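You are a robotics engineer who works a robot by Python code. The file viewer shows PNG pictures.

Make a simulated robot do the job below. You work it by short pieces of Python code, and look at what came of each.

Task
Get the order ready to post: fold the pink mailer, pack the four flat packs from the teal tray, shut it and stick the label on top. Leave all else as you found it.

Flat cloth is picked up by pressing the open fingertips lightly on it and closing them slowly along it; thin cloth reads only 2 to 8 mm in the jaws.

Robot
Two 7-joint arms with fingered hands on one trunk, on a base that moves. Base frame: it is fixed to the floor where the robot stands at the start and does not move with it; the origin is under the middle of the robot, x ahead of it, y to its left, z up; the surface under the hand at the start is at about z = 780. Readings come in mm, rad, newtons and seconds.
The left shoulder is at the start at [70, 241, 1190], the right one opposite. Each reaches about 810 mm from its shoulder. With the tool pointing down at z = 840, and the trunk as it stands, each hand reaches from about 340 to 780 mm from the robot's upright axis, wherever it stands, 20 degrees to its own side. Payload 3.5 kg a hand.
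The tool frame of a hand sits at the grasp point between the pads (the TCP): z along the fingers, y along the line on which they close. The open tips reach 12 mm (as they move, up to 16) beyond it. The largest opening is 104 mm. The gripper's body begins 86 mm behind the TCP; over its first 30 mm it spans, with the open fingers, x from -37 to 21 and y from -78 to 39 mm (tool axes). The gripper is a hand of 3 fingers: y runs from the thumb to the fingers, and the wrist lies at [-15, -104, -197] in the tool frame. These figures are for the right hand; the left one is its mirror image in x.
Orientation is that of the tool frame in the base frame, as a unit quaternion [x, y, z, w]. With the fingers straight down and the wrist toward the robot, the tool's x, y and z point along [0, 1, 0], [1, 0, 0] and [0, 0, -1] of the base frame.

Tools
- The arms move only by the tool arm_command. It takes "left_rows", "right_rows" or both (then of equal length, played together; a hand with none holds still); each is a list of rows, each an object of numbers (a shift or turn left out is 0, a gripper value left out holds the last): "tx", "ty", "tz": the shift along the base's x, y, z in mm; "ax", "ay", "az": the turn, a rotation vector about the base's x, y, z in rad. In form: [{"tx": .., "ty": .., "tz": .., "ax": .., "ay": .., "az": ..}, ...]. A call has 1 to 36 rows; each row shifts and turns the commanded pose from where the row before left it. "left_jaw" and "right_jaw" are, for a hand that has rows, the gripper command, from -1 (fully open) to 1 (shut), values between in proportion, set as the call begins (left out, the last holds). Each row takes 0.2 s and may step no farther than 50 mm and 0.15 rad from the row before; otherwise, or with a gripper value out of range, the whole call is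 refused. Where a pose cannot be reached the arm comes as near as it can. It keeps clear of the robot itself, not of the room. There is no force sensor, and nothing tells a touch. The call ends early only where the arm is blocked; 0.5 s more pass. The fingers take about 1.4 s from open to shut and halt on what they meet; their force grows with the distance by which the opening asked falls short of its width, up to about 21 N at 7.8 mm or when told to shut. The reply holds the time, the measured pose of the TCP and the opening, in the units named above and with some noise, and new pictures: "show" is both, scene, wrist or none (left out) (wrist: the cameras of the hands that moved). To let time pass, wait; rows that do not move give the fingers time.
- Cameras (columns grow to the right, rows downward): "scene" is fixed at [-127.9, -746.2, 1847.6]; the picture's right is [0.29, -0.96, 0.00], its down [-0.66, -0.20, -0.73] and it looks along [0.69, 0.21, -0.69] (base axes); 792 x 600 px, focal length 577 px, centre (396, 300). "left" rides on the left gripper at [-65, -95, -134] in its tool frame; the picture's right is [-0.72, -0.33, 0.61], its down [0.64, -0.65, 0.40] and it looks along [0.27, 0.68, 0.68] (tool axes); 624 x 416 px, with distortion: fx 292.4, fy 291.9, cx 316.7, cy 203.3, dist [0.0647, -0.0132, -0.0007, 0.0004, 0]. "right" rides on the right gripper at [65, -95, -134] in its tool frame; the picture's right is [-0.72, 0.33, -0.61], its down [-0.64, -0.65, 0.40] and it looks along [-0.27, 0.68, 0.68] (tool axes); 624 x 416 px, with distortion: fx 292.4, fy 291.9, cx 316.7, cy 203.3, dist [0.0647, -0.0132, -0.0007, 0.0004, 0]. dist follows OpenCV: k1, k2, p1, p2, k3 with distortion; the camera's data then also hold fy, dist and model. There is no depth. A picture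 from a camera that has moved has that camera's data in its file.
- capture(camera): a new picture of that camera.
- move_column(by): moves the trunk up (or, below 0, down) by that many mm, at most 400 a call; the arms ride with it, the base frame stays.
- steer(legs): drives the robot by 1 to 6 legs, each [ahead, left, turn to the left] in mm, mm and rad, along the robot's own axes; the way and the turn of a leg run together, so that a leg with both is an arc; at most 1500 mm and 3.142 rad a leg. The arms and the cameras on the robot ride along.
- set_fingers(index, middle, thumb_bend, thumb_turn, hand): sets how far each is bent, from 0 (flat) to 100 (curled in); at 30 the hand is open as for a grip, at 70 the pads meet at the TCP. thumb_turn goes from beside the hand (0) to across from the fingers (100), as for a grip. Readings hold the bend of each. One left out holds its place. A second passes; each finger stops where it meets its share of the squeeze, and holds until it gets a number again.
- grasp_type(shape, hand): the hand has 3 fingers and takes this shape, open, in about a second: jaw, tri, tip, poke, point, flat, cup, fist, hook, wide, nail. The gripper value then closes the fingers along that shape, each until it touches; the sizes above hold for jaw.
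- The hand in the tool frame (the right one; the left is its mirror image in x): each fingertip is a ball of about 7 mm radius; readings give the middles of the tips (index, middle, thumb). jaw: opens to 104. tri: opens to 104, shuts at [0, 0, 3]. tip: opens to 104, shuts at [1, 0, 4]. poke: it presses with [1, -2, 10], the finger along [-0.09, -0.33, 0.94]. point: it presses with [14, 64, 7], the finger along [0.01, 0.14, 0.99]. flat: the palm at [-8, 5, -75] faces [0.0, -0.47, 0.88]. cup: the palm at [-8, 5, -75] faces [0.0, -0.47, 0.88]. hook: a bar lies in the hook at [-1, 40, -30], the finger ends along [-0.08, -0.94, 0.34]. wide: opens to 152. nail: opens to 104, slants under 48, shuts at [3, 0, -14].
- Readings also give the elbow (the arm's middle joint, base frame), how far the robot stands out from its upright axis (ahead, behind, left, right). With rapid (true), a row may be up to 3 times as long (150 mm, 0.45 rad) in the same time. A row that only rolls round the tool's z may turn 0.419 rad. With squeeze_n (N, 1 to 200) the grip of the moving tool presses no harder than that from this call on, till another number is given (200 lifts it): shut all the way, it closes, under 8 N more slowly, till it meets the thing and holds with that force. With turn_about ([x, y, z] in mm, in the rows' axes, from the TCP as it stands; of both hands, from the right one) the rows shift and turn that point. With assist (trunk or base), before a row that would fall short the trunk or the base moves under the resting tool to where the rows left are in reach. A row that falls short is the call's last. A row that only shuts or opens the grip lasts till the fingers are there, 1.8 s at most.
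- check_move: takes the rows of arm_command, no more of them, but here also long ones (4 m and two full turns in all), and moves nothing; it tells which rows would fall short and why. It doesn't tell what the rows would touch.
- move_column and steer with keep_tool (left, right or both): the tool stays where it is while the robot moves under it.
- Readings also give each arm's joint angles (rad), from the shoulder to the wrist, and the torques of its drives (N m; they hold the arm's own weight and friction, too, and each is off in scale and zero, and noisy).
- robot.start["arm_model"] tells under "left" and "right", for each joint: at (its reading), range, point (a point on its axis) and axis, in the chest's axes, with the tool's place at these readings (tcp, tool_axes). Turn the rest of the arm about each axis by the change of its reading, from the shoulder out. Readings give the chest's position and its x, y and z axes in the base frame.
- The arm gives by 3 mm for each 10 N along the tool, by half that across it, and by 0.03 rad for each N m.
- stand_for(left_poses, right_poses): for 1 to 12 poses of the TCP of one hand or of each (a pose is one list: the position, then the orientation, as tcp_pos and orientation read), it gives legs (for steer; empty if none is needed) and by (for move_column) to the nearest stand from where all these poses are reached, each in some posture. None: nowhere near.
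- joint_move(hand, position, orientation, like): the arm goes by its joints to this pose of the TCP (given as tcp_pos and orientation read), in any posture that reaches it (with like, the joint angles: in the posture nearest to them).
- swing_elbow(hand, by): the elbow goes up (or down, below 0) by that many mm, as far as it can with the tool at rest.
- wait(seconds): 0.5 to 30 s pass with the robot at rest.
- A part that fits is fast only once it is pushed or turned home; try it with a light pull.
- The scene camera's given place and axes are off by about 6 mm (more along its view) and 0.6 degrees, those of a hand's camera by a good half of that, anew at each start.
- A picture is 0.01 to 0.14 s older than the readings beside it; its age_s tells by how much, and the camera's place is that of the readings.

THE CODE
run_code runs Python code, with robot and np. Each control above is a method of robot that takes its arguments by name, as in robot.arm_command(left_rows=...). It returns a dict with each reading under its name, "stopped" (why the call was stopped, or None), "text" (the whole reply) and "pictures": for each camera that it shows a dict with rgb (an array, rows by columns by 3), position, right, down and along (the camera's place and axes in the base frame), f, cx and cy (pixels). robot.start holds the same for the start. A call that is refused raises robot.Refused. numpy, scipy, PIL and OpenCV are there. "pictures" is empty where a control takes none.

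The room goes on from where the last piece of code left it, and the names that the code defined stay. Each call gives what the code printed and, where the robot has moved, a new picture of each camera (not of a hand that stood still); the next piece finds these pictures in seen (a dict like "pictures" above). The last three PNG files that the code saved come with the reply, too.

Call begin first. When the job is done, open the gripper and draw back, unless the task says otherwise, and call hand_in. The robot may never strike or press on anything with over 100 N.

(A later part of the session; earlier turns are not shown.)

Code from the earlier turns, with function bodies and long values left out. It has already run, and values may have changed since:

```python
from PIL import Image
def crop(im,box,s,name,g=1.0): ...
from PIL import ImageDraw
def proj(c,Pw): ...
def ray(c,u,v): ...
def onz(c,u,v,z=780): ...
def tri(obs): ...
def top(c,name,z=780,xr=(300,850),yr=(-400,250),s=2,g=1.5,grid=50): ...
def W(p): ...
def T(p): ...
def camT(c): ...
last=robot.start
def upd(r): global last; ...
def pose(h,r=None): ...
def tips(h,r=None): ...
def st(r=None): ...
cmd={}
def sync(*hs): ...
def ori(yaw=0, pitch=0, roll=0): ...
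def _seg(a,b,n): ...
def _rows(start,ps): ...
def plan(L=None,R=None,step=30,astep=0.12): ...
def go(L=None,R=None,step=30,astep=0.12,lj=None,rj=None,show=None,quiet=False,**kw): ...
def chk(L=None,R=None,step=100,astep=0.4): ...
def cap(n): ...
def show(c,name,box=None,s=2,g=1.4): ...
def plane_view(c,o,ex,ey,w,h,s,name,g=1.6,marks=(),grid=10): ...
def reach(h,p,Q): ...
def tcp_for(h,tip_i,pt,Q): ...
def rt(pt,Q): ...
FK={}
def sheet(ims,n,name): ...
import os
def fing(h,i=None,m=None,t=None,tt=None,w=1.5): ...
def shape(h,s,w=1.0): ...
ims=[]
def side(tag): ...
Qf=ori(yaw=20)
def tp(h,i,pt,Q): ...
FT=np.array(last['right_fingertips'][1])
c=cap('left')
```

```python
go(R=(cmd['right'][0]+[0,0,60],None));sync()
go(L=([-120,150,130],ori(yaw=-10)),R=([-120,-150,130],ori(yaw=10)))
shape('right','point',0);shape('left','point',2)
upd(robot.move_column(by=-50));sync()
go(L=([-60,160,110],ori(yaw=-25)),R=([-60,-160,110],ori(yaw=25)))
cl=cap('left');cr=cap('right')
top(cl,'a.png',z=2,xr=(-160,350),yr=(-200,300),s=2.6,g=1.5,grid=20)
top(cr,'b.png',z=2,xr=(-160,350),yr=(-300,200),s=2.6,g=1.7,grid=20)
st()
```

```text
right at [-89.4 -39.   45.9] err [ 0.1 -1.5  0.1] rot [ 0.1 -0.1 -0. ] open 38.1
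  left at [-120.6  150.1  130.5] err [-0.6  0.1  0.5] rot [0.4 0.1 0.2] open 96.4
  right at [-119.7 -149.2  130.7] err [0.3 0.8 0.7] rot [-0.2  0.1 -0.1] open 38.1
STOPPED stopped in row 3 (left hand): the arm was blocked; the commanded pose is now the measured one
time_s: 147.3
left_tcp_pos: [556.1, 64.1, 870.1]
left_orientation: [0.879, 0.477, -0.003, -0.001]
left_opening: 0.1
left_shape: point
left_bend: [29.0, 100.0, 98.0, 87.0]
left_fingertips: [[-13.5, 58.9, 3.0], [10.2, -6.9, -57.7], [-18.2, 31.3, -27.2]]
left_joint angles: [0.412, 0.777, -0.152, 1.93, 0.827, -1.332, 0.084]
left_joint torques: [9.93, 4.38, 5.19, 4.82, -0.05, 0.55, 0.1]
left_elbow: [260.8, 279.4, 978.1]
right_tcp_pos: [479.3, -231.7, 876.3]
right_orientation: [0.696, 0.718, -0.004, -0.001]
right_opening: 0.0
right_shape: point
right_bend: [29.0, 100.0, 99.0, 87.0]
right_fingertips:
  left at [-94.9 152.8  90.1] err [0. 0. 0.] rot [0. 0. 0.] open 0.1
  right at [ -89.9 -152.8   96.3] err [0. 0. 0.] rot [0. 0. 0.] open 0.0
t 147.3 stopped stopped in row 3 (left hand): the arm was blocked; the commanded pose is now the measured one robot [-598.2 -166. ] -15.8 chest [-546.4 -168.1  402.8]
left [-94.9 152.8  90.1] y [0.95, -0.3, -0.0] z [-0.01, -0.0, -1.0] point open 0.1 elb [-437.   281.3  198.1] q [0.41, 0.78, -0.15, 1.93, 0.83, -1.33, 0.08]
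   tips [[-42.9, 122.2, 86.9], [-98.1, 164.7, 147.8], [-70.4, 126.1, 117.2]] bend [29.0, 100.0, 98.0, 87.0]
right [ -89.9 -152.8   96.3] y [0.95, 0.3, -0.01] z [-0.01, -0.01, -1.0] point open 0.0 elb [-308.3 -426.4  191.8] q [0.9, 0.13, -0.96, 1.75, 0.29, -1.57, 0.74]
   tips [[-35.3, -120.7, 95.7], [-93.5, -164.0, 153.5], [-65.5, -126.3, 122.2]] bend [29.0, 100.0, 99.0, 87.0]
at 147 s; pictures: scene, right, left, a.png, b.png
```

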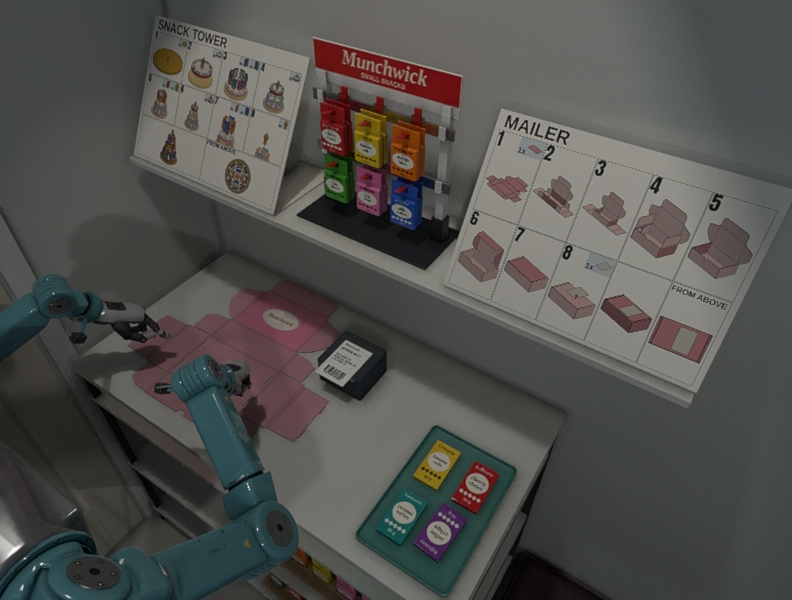

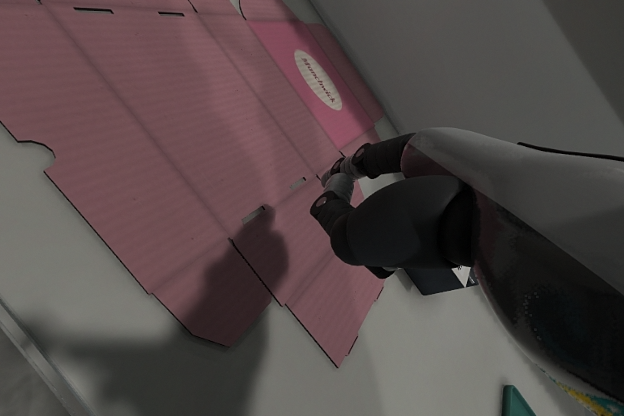

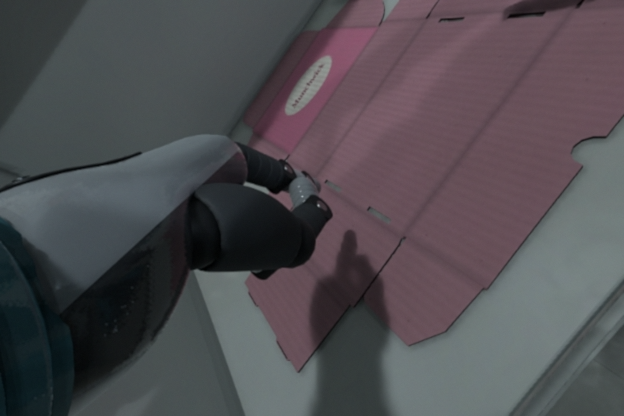

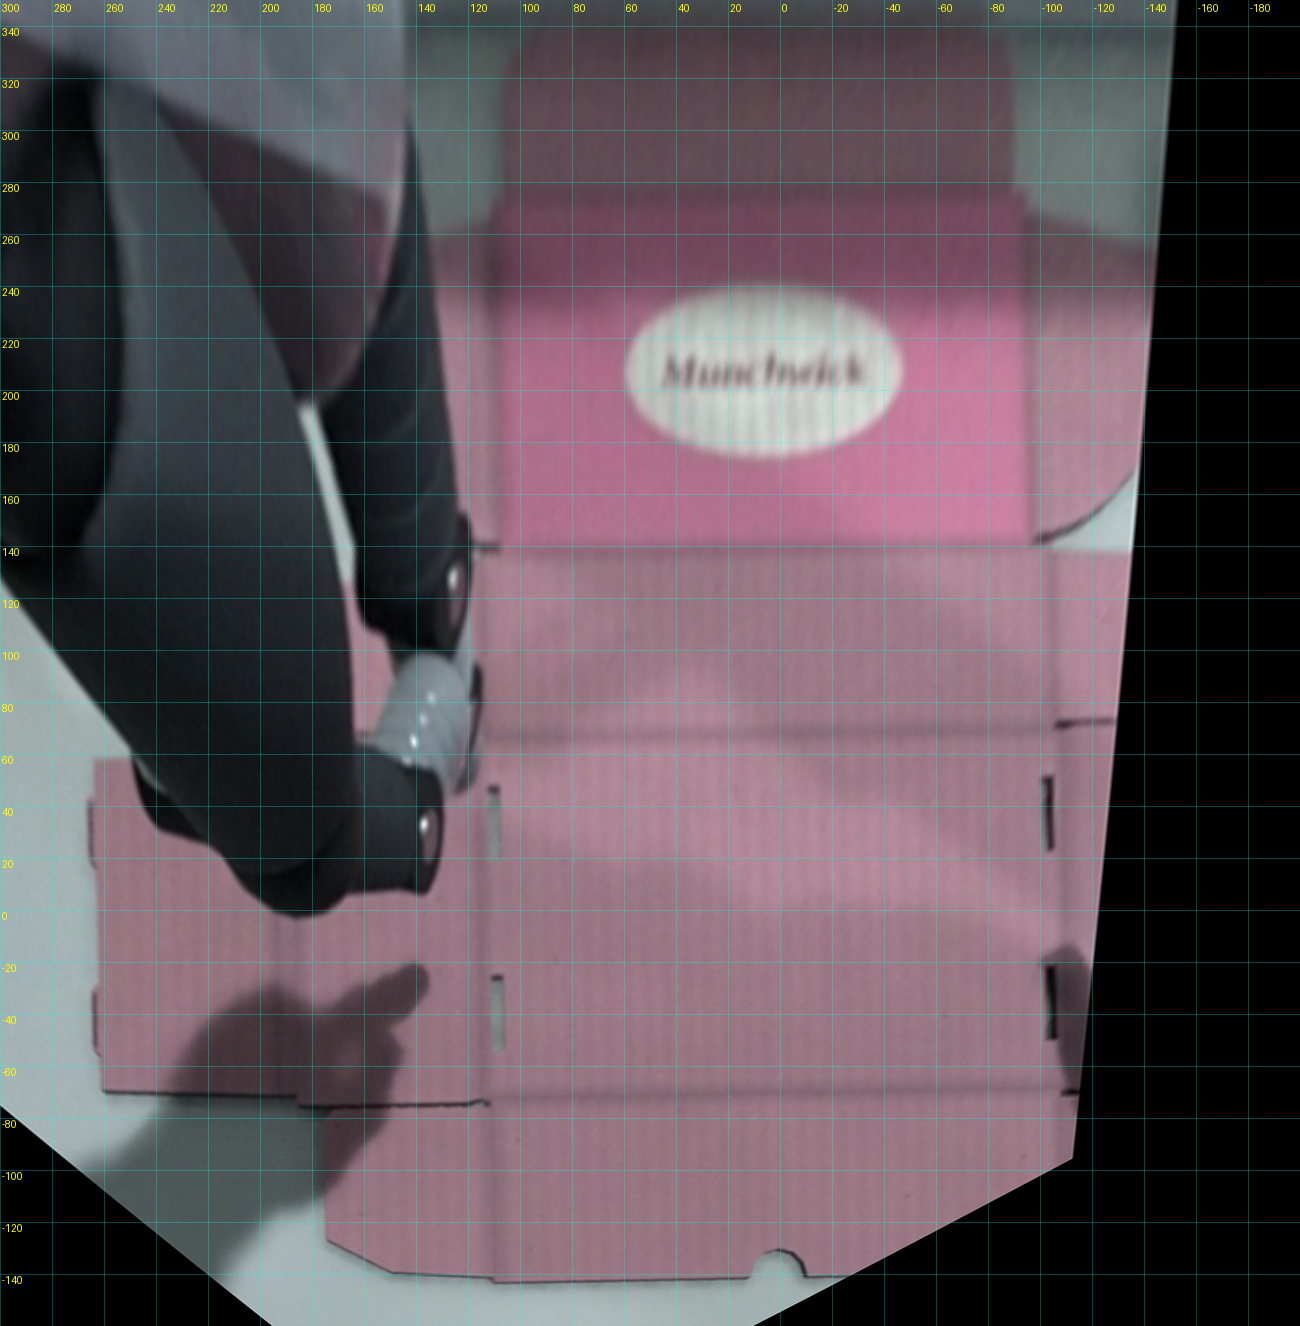

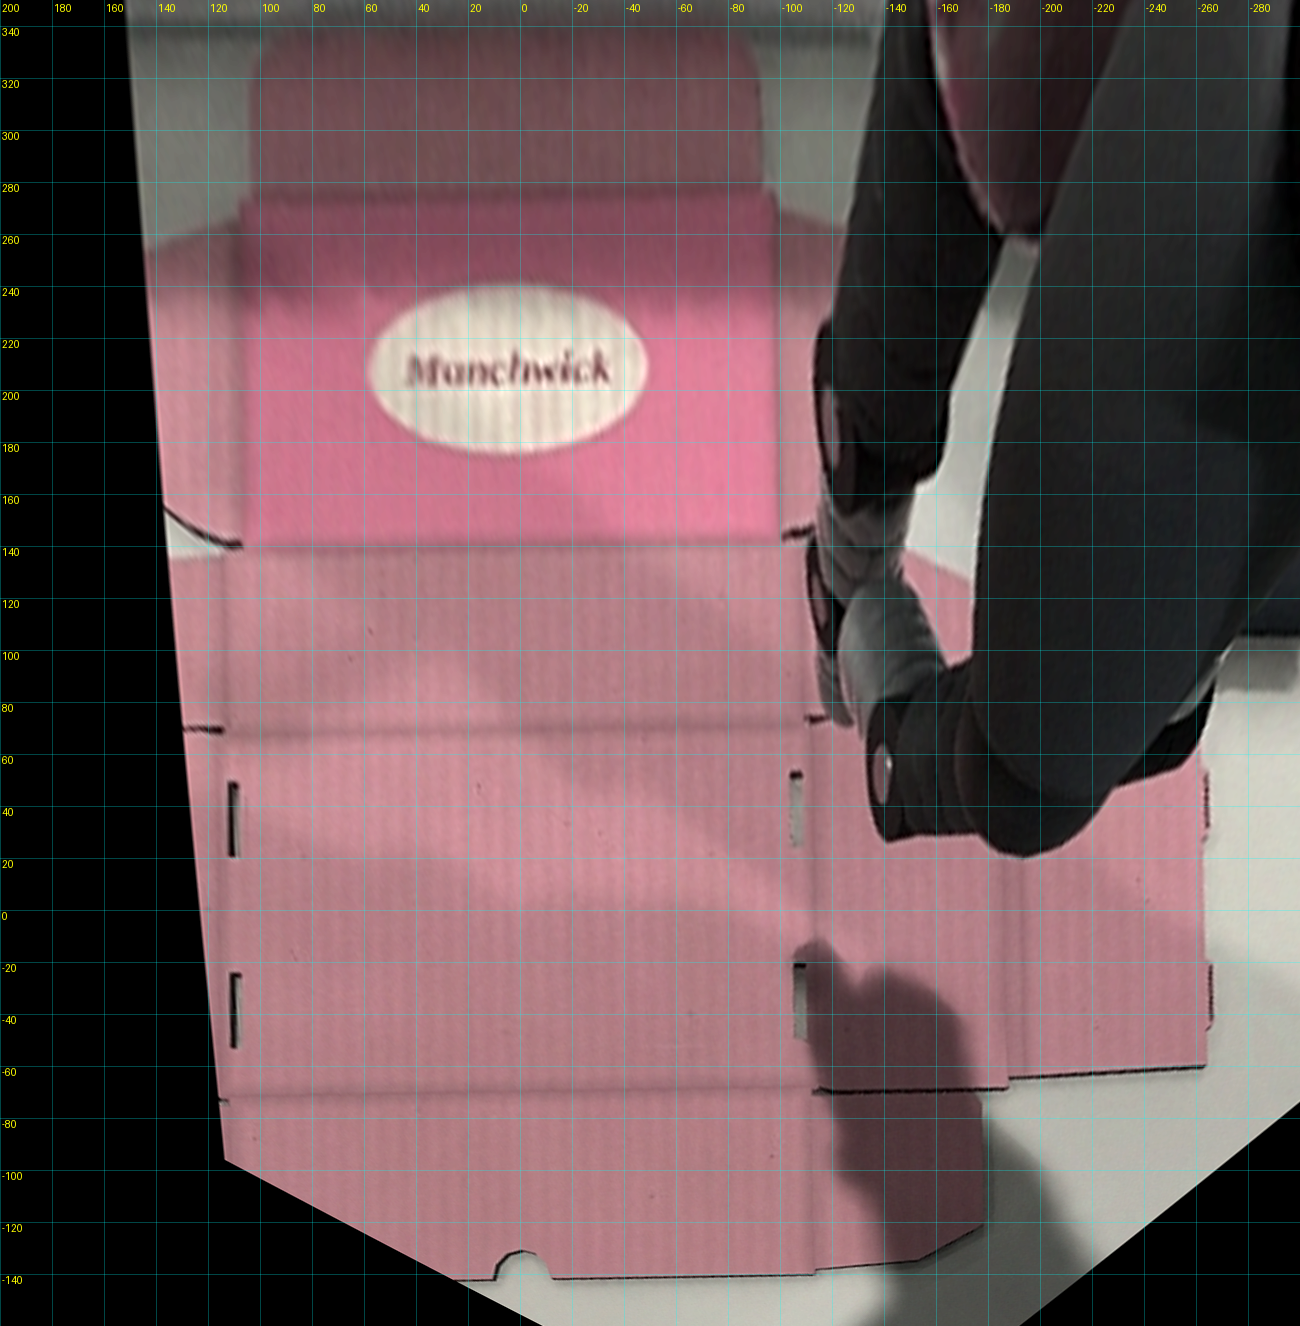

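```python
r=upd(robot.swing_elbow(hand='left',by=-50));print(r['stopped'],T(r['left_elbow']))
r=upd(robot.steer(legs=[[0,-80,0],[50,0,0]],keep_tool='both'));sync();st()
print([l for l in r['text'].split('\n') if 'stands' in l])
```

```text
None [-429.3  210.7  148.2]
t 152.1 stopped None robot [-550.5 -248.3] -15.7 chest [-495.5 -247.8  403.4]
left [-92.1 154.   90.8] y [0.95, -0.3, -0.0] z [-0.0, -0.0, -1.0] point open 0.1 elb [-430.   167.9  156.7] q [0.21, 0.58, 0.35, 1.95, 0.85, -1.54, -0.31]
   tips [[-40.1, 123.4, 87.7], [-95.4, 166.0, 148.5], [-67.7, 127.3, 118.0]] bend [29.0, 100.0, 98.0, 87.0]
right [ -89.3 -154.3   96.5] y [0.95, 0.3, -0.01] z [-0.0, -0.01, -1.0] point open 0.0 elb [-268.8 -441.9  186.1] q [0.87, -0.08, -1.07, 1.7, 0.14, -1.66, 0.85]
   tips [[-34.6, -122.2, 95.9], [-92.9, -165.4, 153.7], [-64.9, -127.7, 122.4]] bend [29.0, 100.0, 99.0, 87.0]
['stands out: [524.0, 240.0, 500.0, 299.0]']
at 152 s; pictures: scene
```

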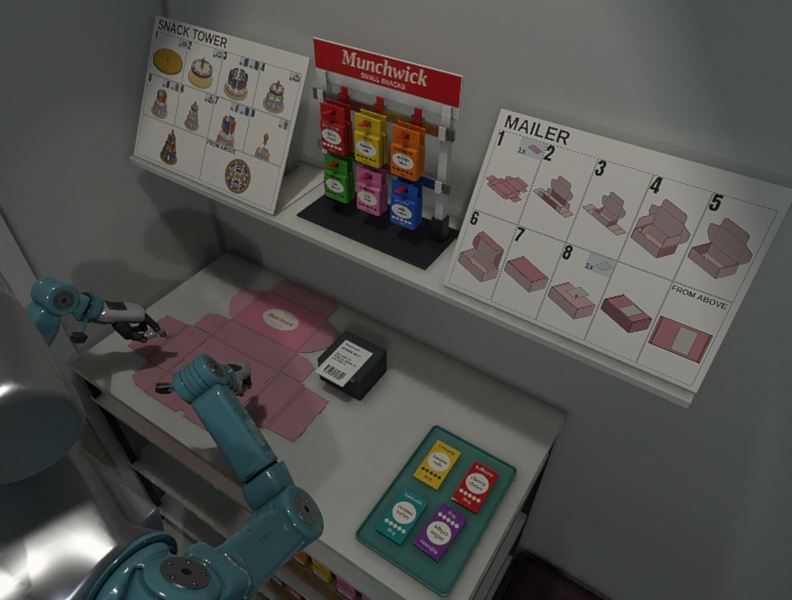

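```python
QL=ori(yaw=0,pitch=8);QR=ori(yaw=0,pitch=8,roll=-8)
print(reach('left',*tp('left',0,[145,147,8],QL)),reach('right',*tp('right',0,[149,-142,8],QR)))
go(L=tp('left',0,[60,147,70],QL),R=tp('right',0,[60,-142,70],QR));print(T(last['left_elbow']))
go(L=tp('left',0,[145,147,25],QL),R=tp('right',0,[149,-142,25],QR));st()
cl=cap('left');cr=cap('right')
top(cl,'a.png',z=2,xr=(60,260),yr=(50,250),s=4,g=1.5,grid=20)
top(cr,'b.png',z=2,xr=(60,260),yr=(-250,-50),s=4,g=1.9,grid=20)
```

```text
(516, array([-44.1, 175.5, 183.4])) (596, array([ -42.8, -143.7,  182.3]))
  left at [  0.2 160.3  65.5] err [-1.  -0.2  0.7] rot [-0.1  0.1  0. ] open 0.1
  right at [  -1.4 -156.    62.1] err [-0.   0.2 -1.4] rot [ 0.3 -0.   0.1] open 0.0
[-384.9  125.3  142.4]
  left at [ 87.2 160.   18.3] err [ 0.9 -0.5 -1.5] rot [ 0.1  0.3 -0.1] open 0.1
  right at [  72.9 -156.4   23.7] err [-14.7  -0.2   5.2] rot [0.2 0.1 0.1] open 0.0
t 154.9 stopped None robot [-550.4 -248.3] -15.7 chest [-495.  -247.9  402.9]
left [ 87.2 160.   18.3] y [0.99, -0.0, 0.13] z [0.13, 0.0, -0.99] point open 0.1 elb [-312.3  108.1  169.1] q [0.66, 0.38, 0.11, 1.22, 0.47, -1.02, -0.26]
   tips [[145.9, 146.4, 23.2], [72.6, 170.2, 74.6], [114.5, 141.7, 49.4]] bend [29.0, 100.0, 98.0, 87.0]
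right [  72.9 -156.4   23.7] y [0.99, 0.0, 0.14] z [0.14, -0.14, -0.98] point open 0.0 elb [-233.8 -341.2  287.3] q [1.28, -0.41, -1.56, 0.48, 0.39, -1.04, 1.23]
   tips [[134.3, -142.1, 30.2], [57.8, -158.5, 80.1], [100.3, -135.1, 51.3]] bend [29.0, 100.0, 99.0, 87.0]
at 155 s; pictures: scene, right, left, a.png, b.png
```

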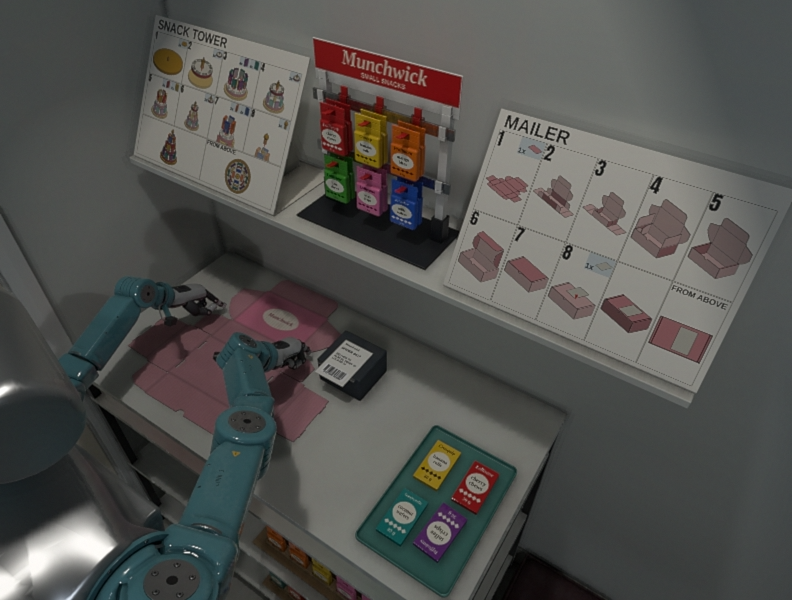

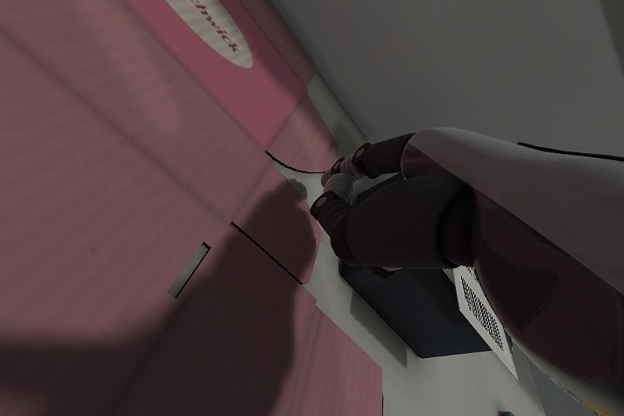

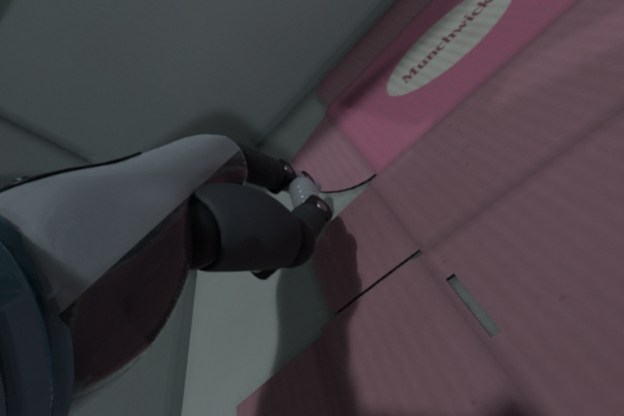

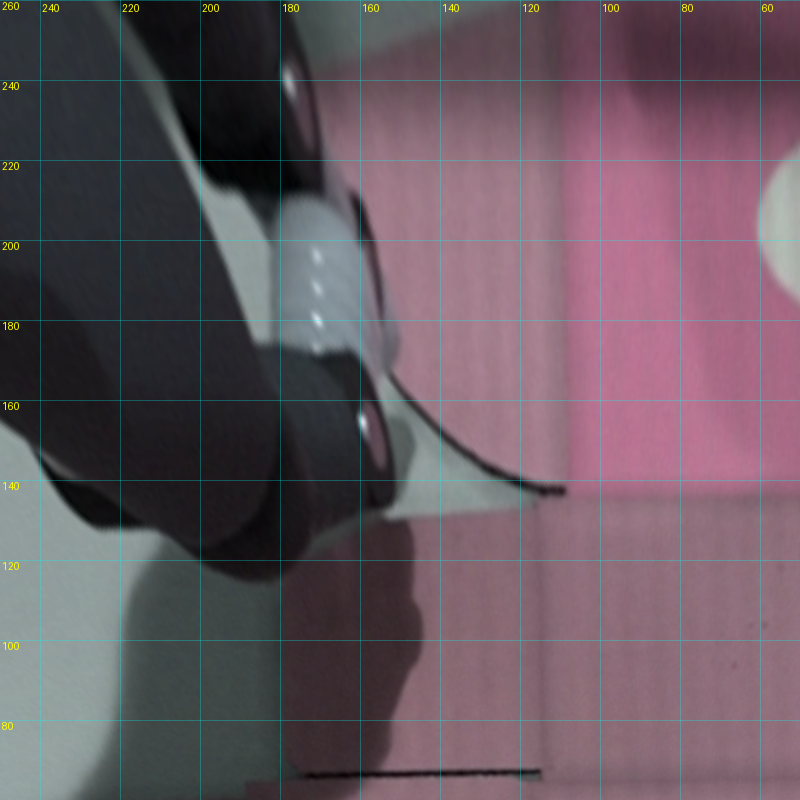

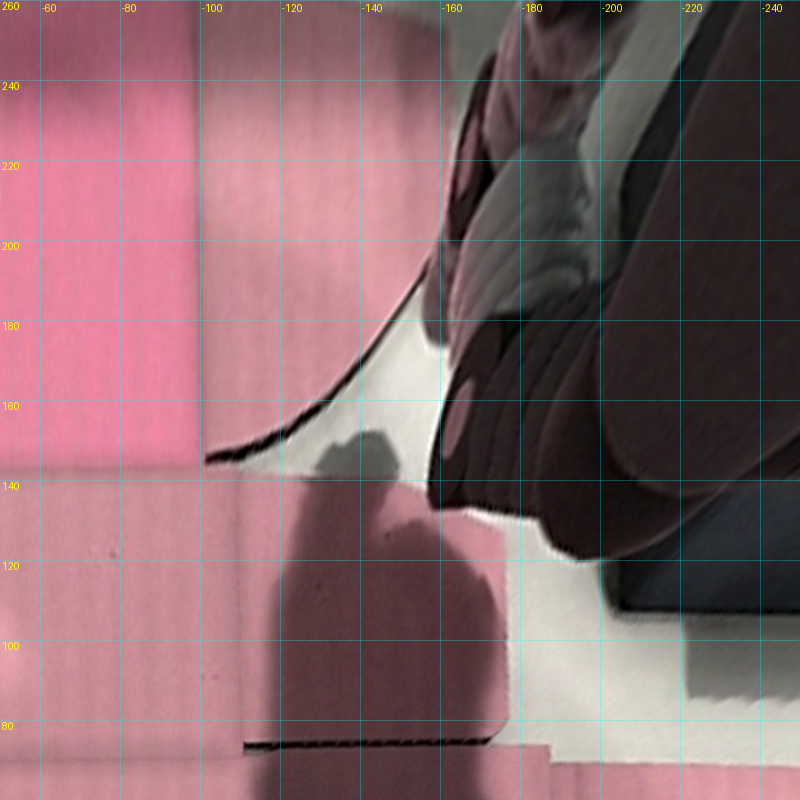

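```python
r=upd(robot.steer(legs=[[25,45,0]],keep_tool='both'));sync()
print(reach('right',*tp('right',0,[150,-142,8],QR)))
go(L=tp('left',0,[143,147,20],QL),R=tp('right',0,[150,-140,20],QR));sync()
go(L=tp('left',0,[143,147,6.5],QL),R=tp('right',0,[150,-140,6.5],QR),step=7)
print(tips('left')[0],tips('right')[0],T(last['left_elbow']))
def shift(d,hs=('left','right'),**kw):
    a={('L' if h=='left' else 'R'):(cmd[h][0]+np.array(d,float),None) for h in hs};return go(**a,**kw)
shift([-35,0,0],step=6)
print(tips('left')[0],tips('right')[0],T(last['left_elbow']))
cl=cap('left');cr=cap('right')
top(cl,'a.png',z=2,xr=(0,200),yr=(50,250),s=3,g=1.5,grid=20)
top(cr,'b.png',z=2,xr=(0,200),yr=(-250,-50),s=3,g=1.9,grid=20)
```

```text
(552, array([ -41.8, -143.7,  182.3]))
  left at [ 84.8 160.9  15.4] err [0.6 0.4 0.6] rot [-0.1  0.1  0. ] open 0.1
  right at [  89.  -155.9   13.2] err [ 0.4 -1.6 -0.3] rot [0.2 0.2 0.1] open 0.0
  left at [ 84.8 161.2   2.5] err [0.5 0.7 1.2] rot [ 0.2 -0.1 -0.1] open 0.1
  right at [  88.3 -152.4   -0.5] err [-0.3  1.9 -0.5] rot [-0.1 -0.2 -0. ] open 0.0
[143.5 147.6   7.8] [ 149.6 -138.1    6.2] [-322.5  129.2  141.8]
  left at [ 50.4 161.6   0.6] err [ 1.1  1.1 -0.7] rot [ 0.2 -0.1  0. ] open 96.1
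  right at [  51.9 -151.     1.9] err [-1.7  3.2  1.9] rot [-0.1 -0.2 -0. ] open 96.0
[114.6 147.2  11. ] [ 113.8 -138.7    8.5] [-353.7  138.2  134. ]
at 160 s; pictures: scene, right, left, a.png, b.png
```

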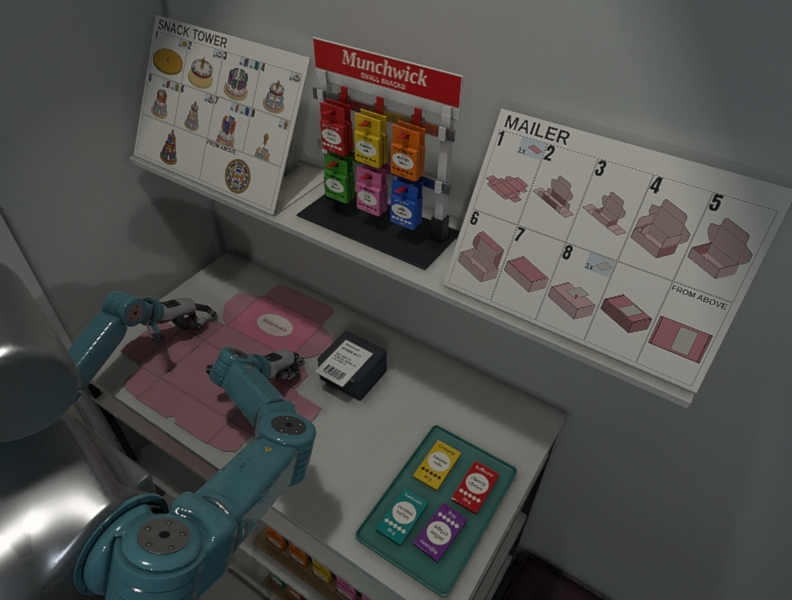

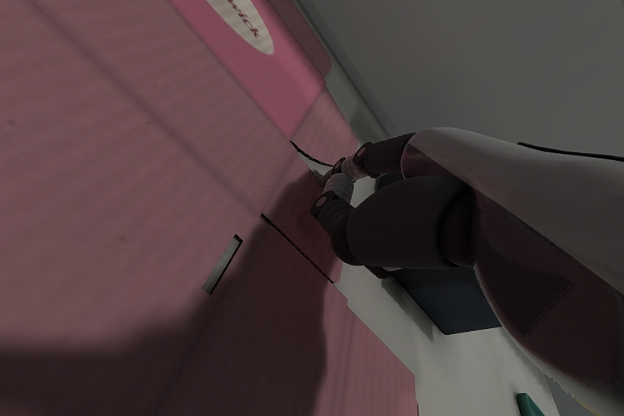

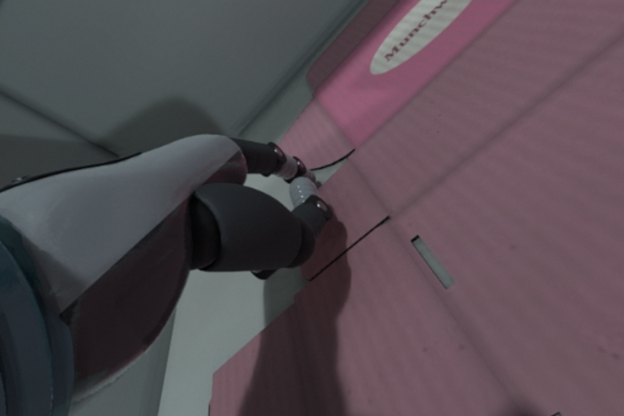

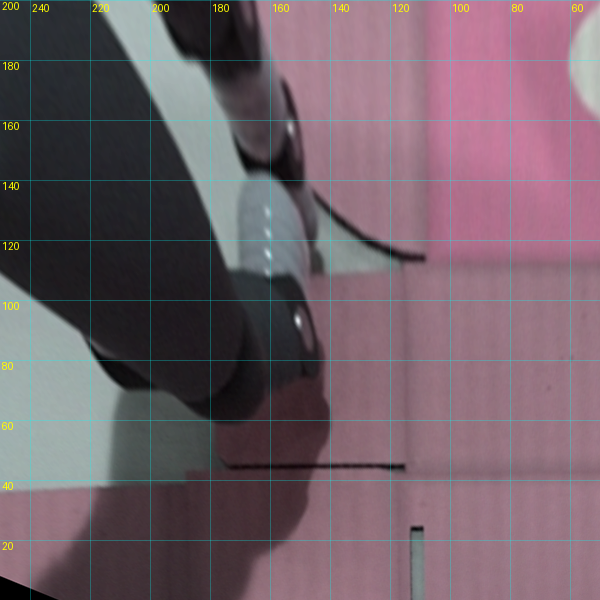

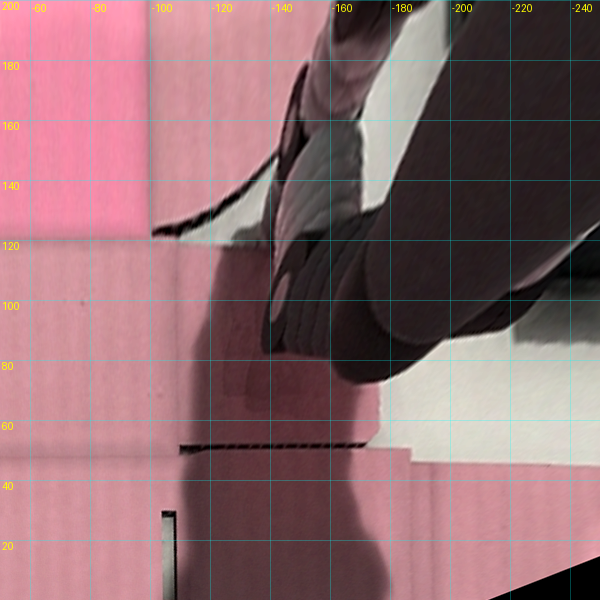

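```python
shift([-30,0,0],step=6)
print(tips('left')[0],tips('right')[0],T(last['left_elbow']),last['left_fingertips'][0],last['right_fingertips'][0])
cl=cap('left');cr=cap('right')
top(cl,'a.png',z=2,xr=(-50,150),yr=(50,250),s=3,g=1.5,grid=20)
top(cr,'b.png',z=2,xr=(-50,150),yr=(-250,-50),s=3,g=1.9,grid=20)
```

```text
left at [ 20.2 160.6   2. ] err [0.9 0.1 0.7] rot [ 0.2 -0.1 -0.1] open 96.1
  right at [  23.5 -151.4   -0.5] err [-0.1  2.8 -0.5] rot [-0.2 -0.3 -0. ] open 96.0
[ 82.8 146.5  11. ] [  86.1 -138.4    6.8] [-385.3  137.9  120.6] [-14.0, 63.3, -0.2] [13.2, 63.0, 0.0]
at 162 s; pictures: scene, right, left, a.png, b.png
```

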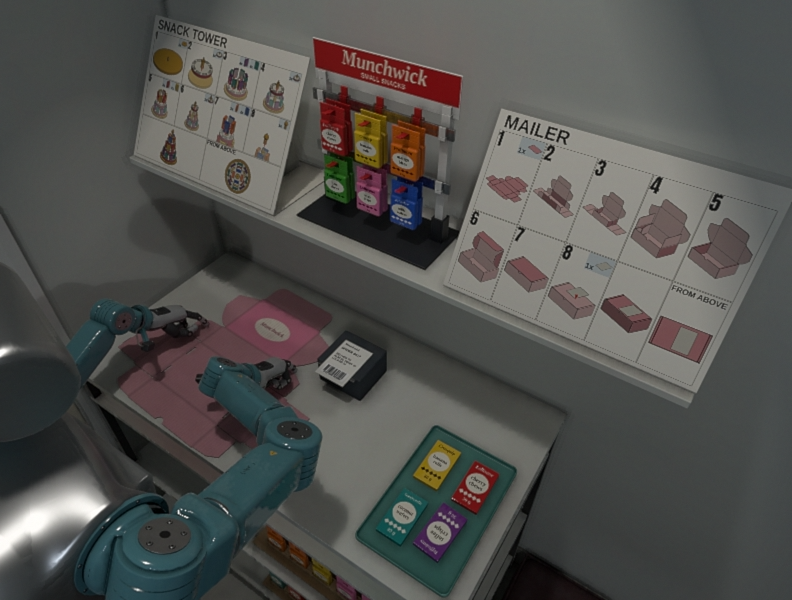

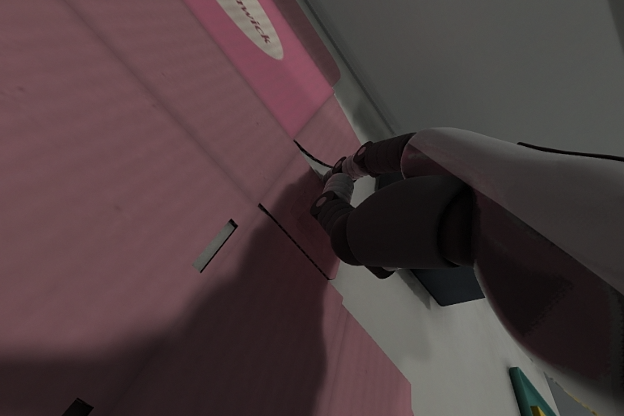

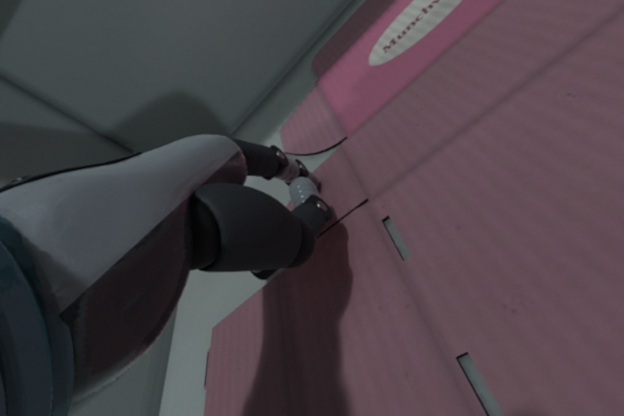

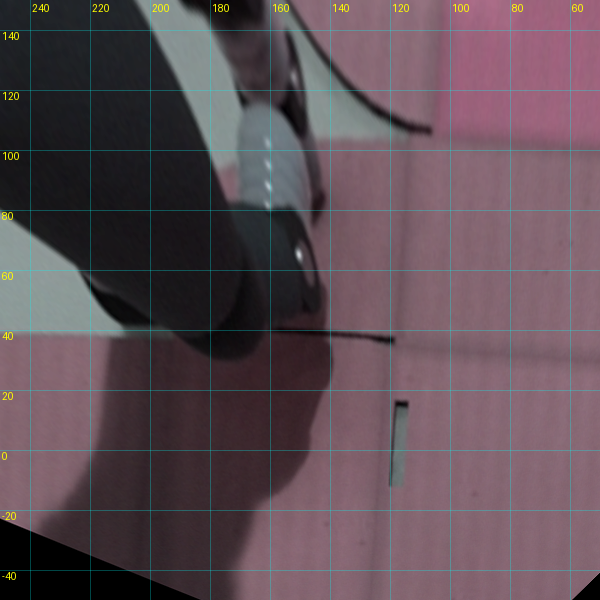

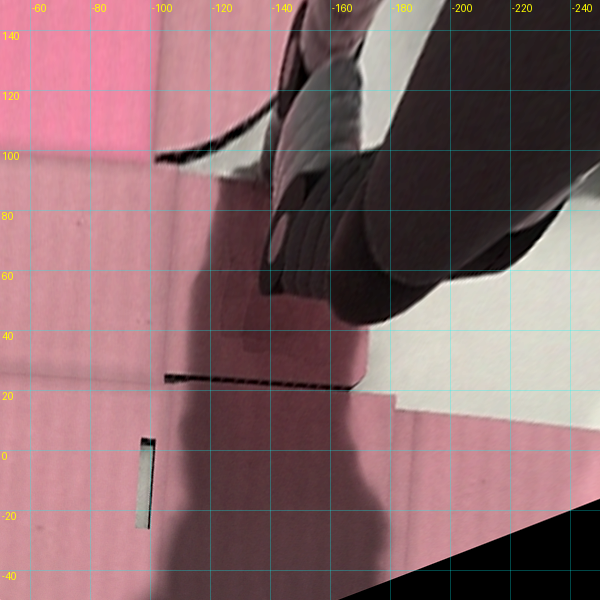

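```python
shift([0,0,40],hs=['left']);sync('left')
go(L=([60,20,70],ori(yaw=-65)))
cl=cap('left');uv=proj(cl,tips('right')[0]);print(uv,T(last['left_elbow']))
t=tips('right')[0]
plane_view(cl,t,[1,0,0],[0,0,-1],100,70,10,'a.png',marks=[t])
top(cl,'b.png',z=3,xr=(-100,200),yr=(-250,50),s=3,g=1.5,grid=20)
```

```text
left at [ 18.2 160.2  41.8] err [-1.1 -0.3  0.5] rot [ 0.2 -0.1 -0.1] open 96.1
  left at [60.8 21.2 69.6] err [ 0.8  1.2 -0.4] rot [-0.1 -0.  -0.1] open 96.1
[338.9 138.7] [-241.8  143.7  204.3]
at 165 s; pictures: scene, left, a.png, b.png
```

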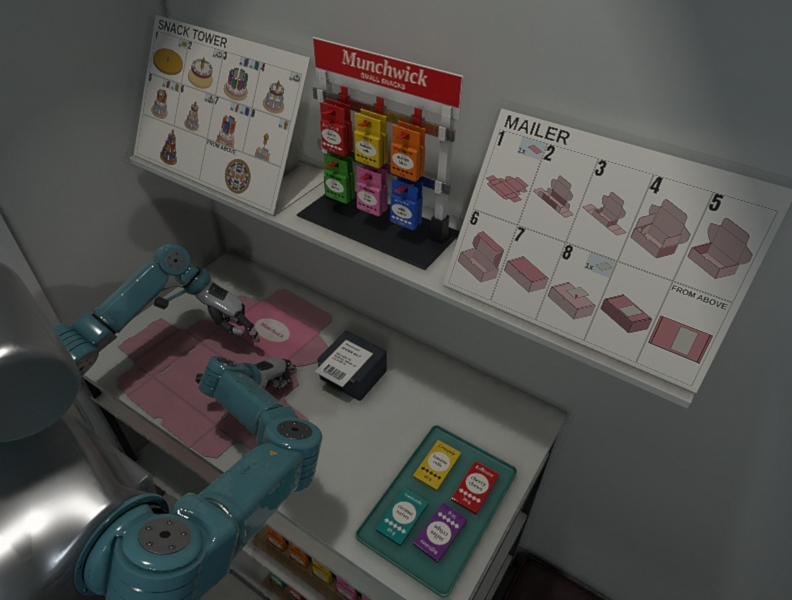

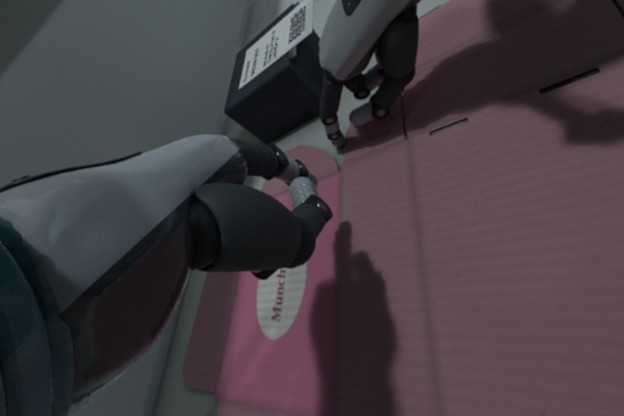

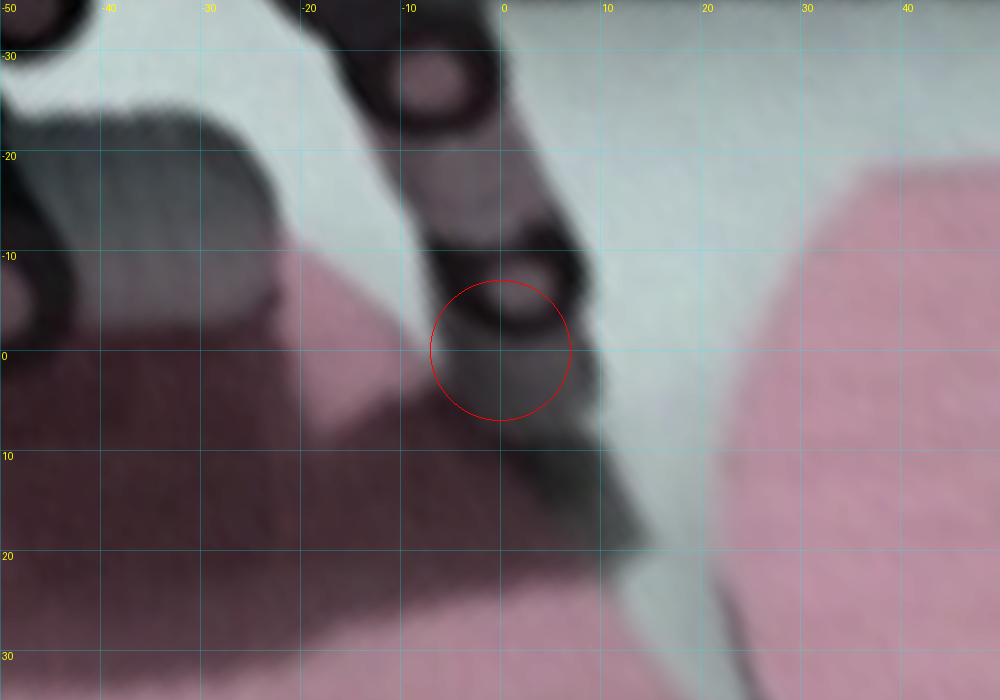

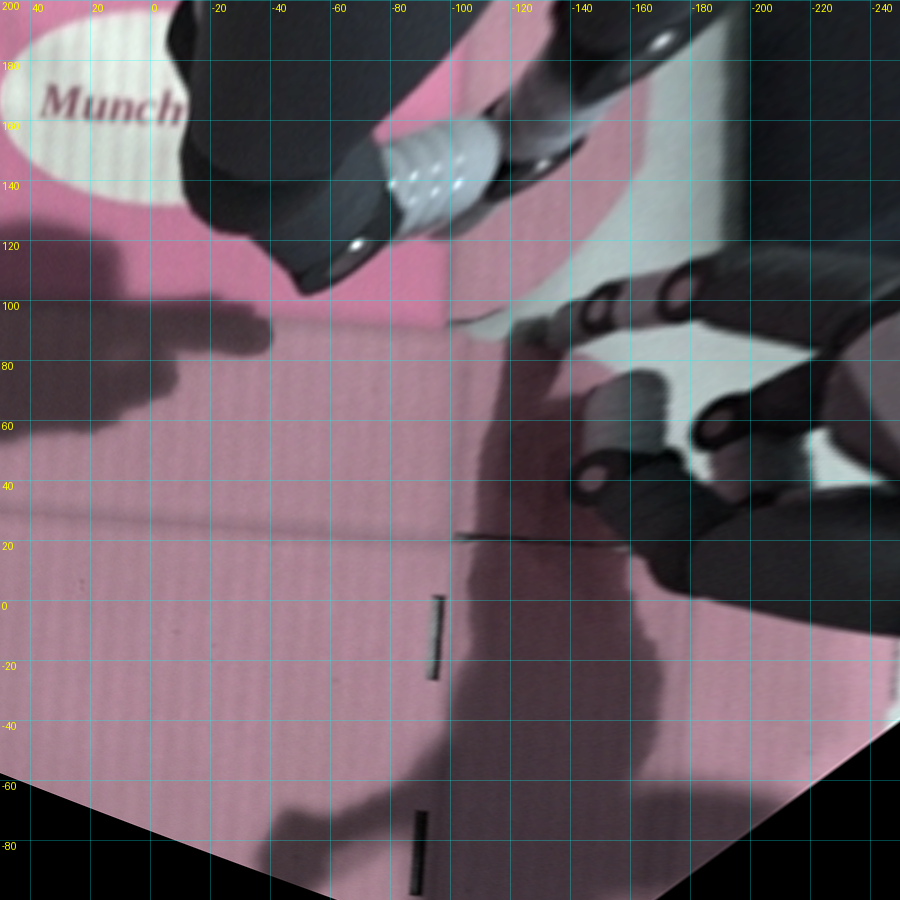

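```python
go(L=tp('left',0,[113,144,50],QL));sync('left')
go(L=tp('left',0,[114,144,20],QL))
go(L=tp('left',0,[114,144,6],QL),step=7);print(tips('left')[0])
shift([-22,0,0],hs=['left'],step=6);print(tips('left')[0])
shift([-40,0,0],step=6)
print(tips('left')[0],tips('right')[0],T(last['left_elbow']))
cl=cap('left');cr=cap('right')
top(cl,'a.png',z=2,xr=(-100,100),yr=(50,250),s=3,g=1.5,grid=20)
top(cr,'b.png',z=2,xr=(-100,100),yr=(-250,-50),s=3,g=1.9,grid=20)
```

```text
left at [ 51.2 160.3  40.9] err [ 0.8  2.3 -0.1] rot [-0.1 -0.1  0. ] open 96.1
  left at [ 49.9 156.8   9.9] err [-1.5 -1.2 -1.1] rot [-0.1 -0.1  0. ] open 96.1
  left at [ 52.3 157.1  -2.2] err [ 0.9 -0.9  0.8] rot [-0.1 -0.1  0. ] open 96.1
[114.9 143.1   7. ]
  left at [ 29.4 157.4  -3.2] err [ 0.  -0.6 -0.2] rot [-0.1 -0.1  0. ] open 96.1
[ 92.  143.4   6. ]
  left at [ -8.  156.   -2.4] err [ 2.6 -2.   0.6] rot [-0.  -0.2  0.2] open 96.1
  right at [ -16.2 -151.2   -0.1] err [ 0.2  3.  -0.1] rot [-0.1 -0.1  0.1] open 96.0
[ 52.8 142.5   6.6] [  45.5 -138.1    7.1] [-413.5  146.8  118.8]
at 173 s; pictures: scene, right, left, a.png, b.png
```

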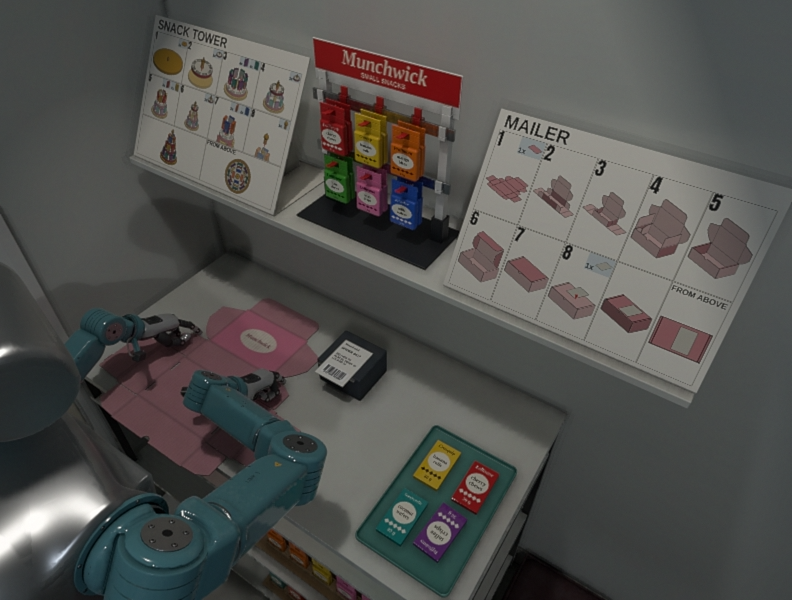

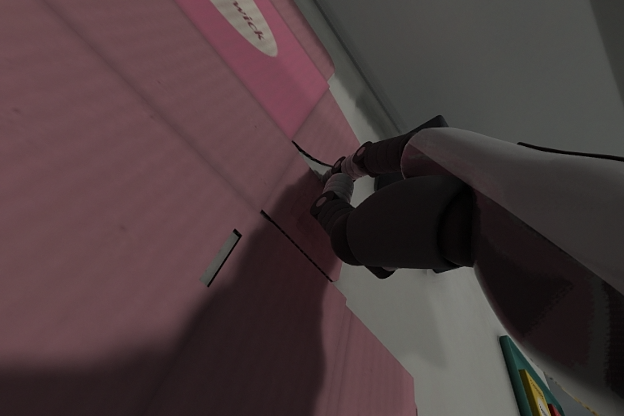

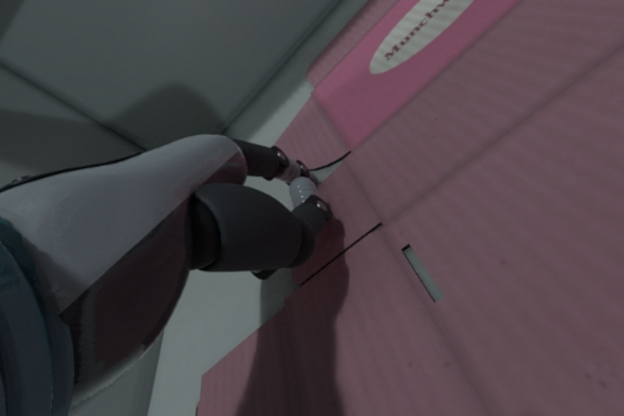

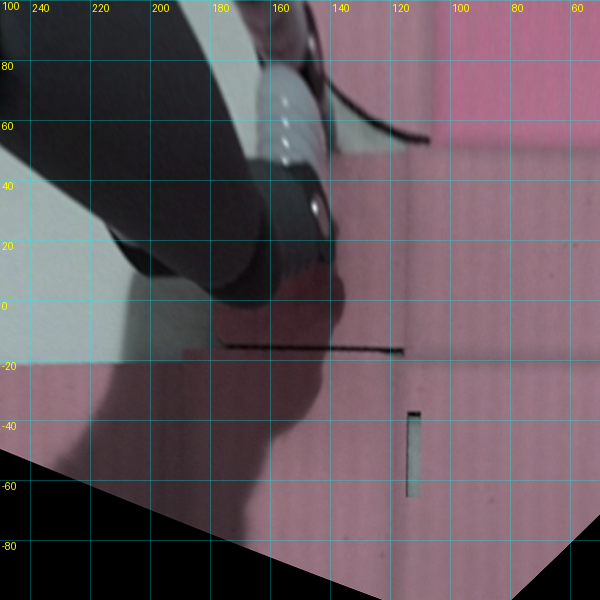

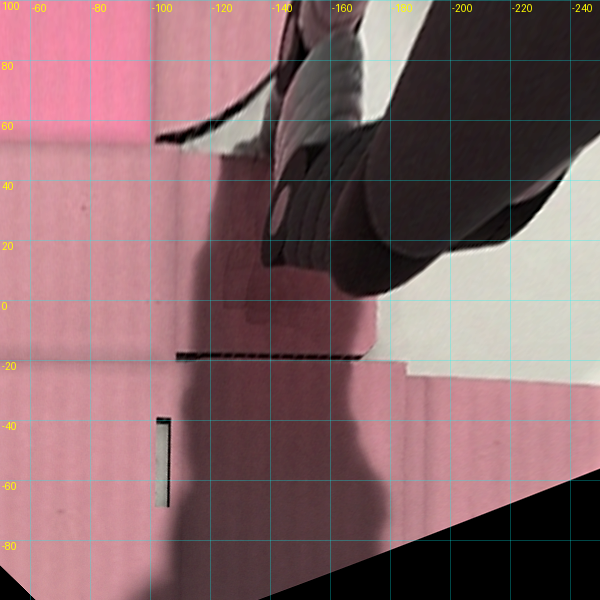

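```python
shift([-62,0,0],step=6)
print(tips('left')[0],tips('right')[0],T(last['left_elbow']))
shift([5,0,0],step=6);shift([0,0,130]);sync()
r=upd(robot.steer(legs=[[-110,0,0]]));sync()
go(L=([-200,140,130],ori(yaw=-25)),R=([-200,-150,130],ori(yaw=25)));st()
cl=cap('left');cr=cap('right')
top(cl,'a.png',z=2,xr=(-320,200),yr=(-200,300),s=2.4,g=1.5,grid=20)
top(cr,'b.png',z=2,xr=(-320,200),yr=(-300,200),s=2.4,g=1.7,grid=20)
```

```text
left at [-72.4 157.2  -2.8] err [ 0.3 -0.8  0.2] rot [-0.  -0.2  0.2] open 96.1
  right at [ -78.1 -151.    -0.2] err [ 0.2  3.3 -0.2] rot [-0.1 -0.1  0.1] open 96.0
[-11.3 144.6   5.5] [ -16.4 -137.8    7. ] [-477.8  146.2  120.7]
  left at [-66.5 157.4  -2.3] err [ 1.1 -0.6  0.7] rot [-0.1 -0.3  0. ] open 96.1
  right at [ -72.4 -152.1    0.1] err [1.  2.2 0.1] rot [-0.1 -0.1  0.1] open 0.1
  left at [-67.3 155.8 126.1] err [ 0.3 -2.2 -0.9] rot [-0.1 -0.1  0.1] open 96.1
  right at [ -72.2 -151.7  131.5] err [1.2 2.5 1.5] rot [-0.  -0.1  0.1] open 96.1
  left at [-202.8  141.3  129.4] err [-2.8  1.3 -0.6] rot [ 0.   0.2 -0.2] open 96.1
  right at [-200.7 -150.8  129.9] err [-0.7 -0.8 -0.1] rot [ 0.2 -0.5 -0.2] open 96.1
t 180.5 stopped None robot [-637.8 -206.6] -15.5 chest [-581.7 -203.6  402.7]
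left [-202.8  141.3  129.4] y [0.9, -0.43, -0.0] z [-0.0, 0.0, -1.0] point open 96.1 elb [-516.3  226.2  167.7] q [0.21, 0.65, 0.28, 2.16, 0.95, -1.63, -0.18]
   tips [[-152.5, 103.5, 128.7], [-204.5, 153.5, 187.1], [-182.2, 111.5, 156.5]] bend [29.0, 100.0, 98.0, 87.0]
right [-200.7 -150.8  129.9] y [0.91, 0.42, 0.01] z [0.01, 0.0, -1.0] point open 96.1 elb [-294.7 -481.5  260.2] q [1.22, 0.21, -1.35, 1.98, 0.55, -1.58, 1.12]
   tips [[-149.2, -111.9, 130.1], [-203.6, -163.0, 186.9], [-180.3, -121.6, 156.3]] bend [29.0, 100.0, 99.0, 87.0]
at 181 s; pictures: scene, right, left, a.png, b.png
```

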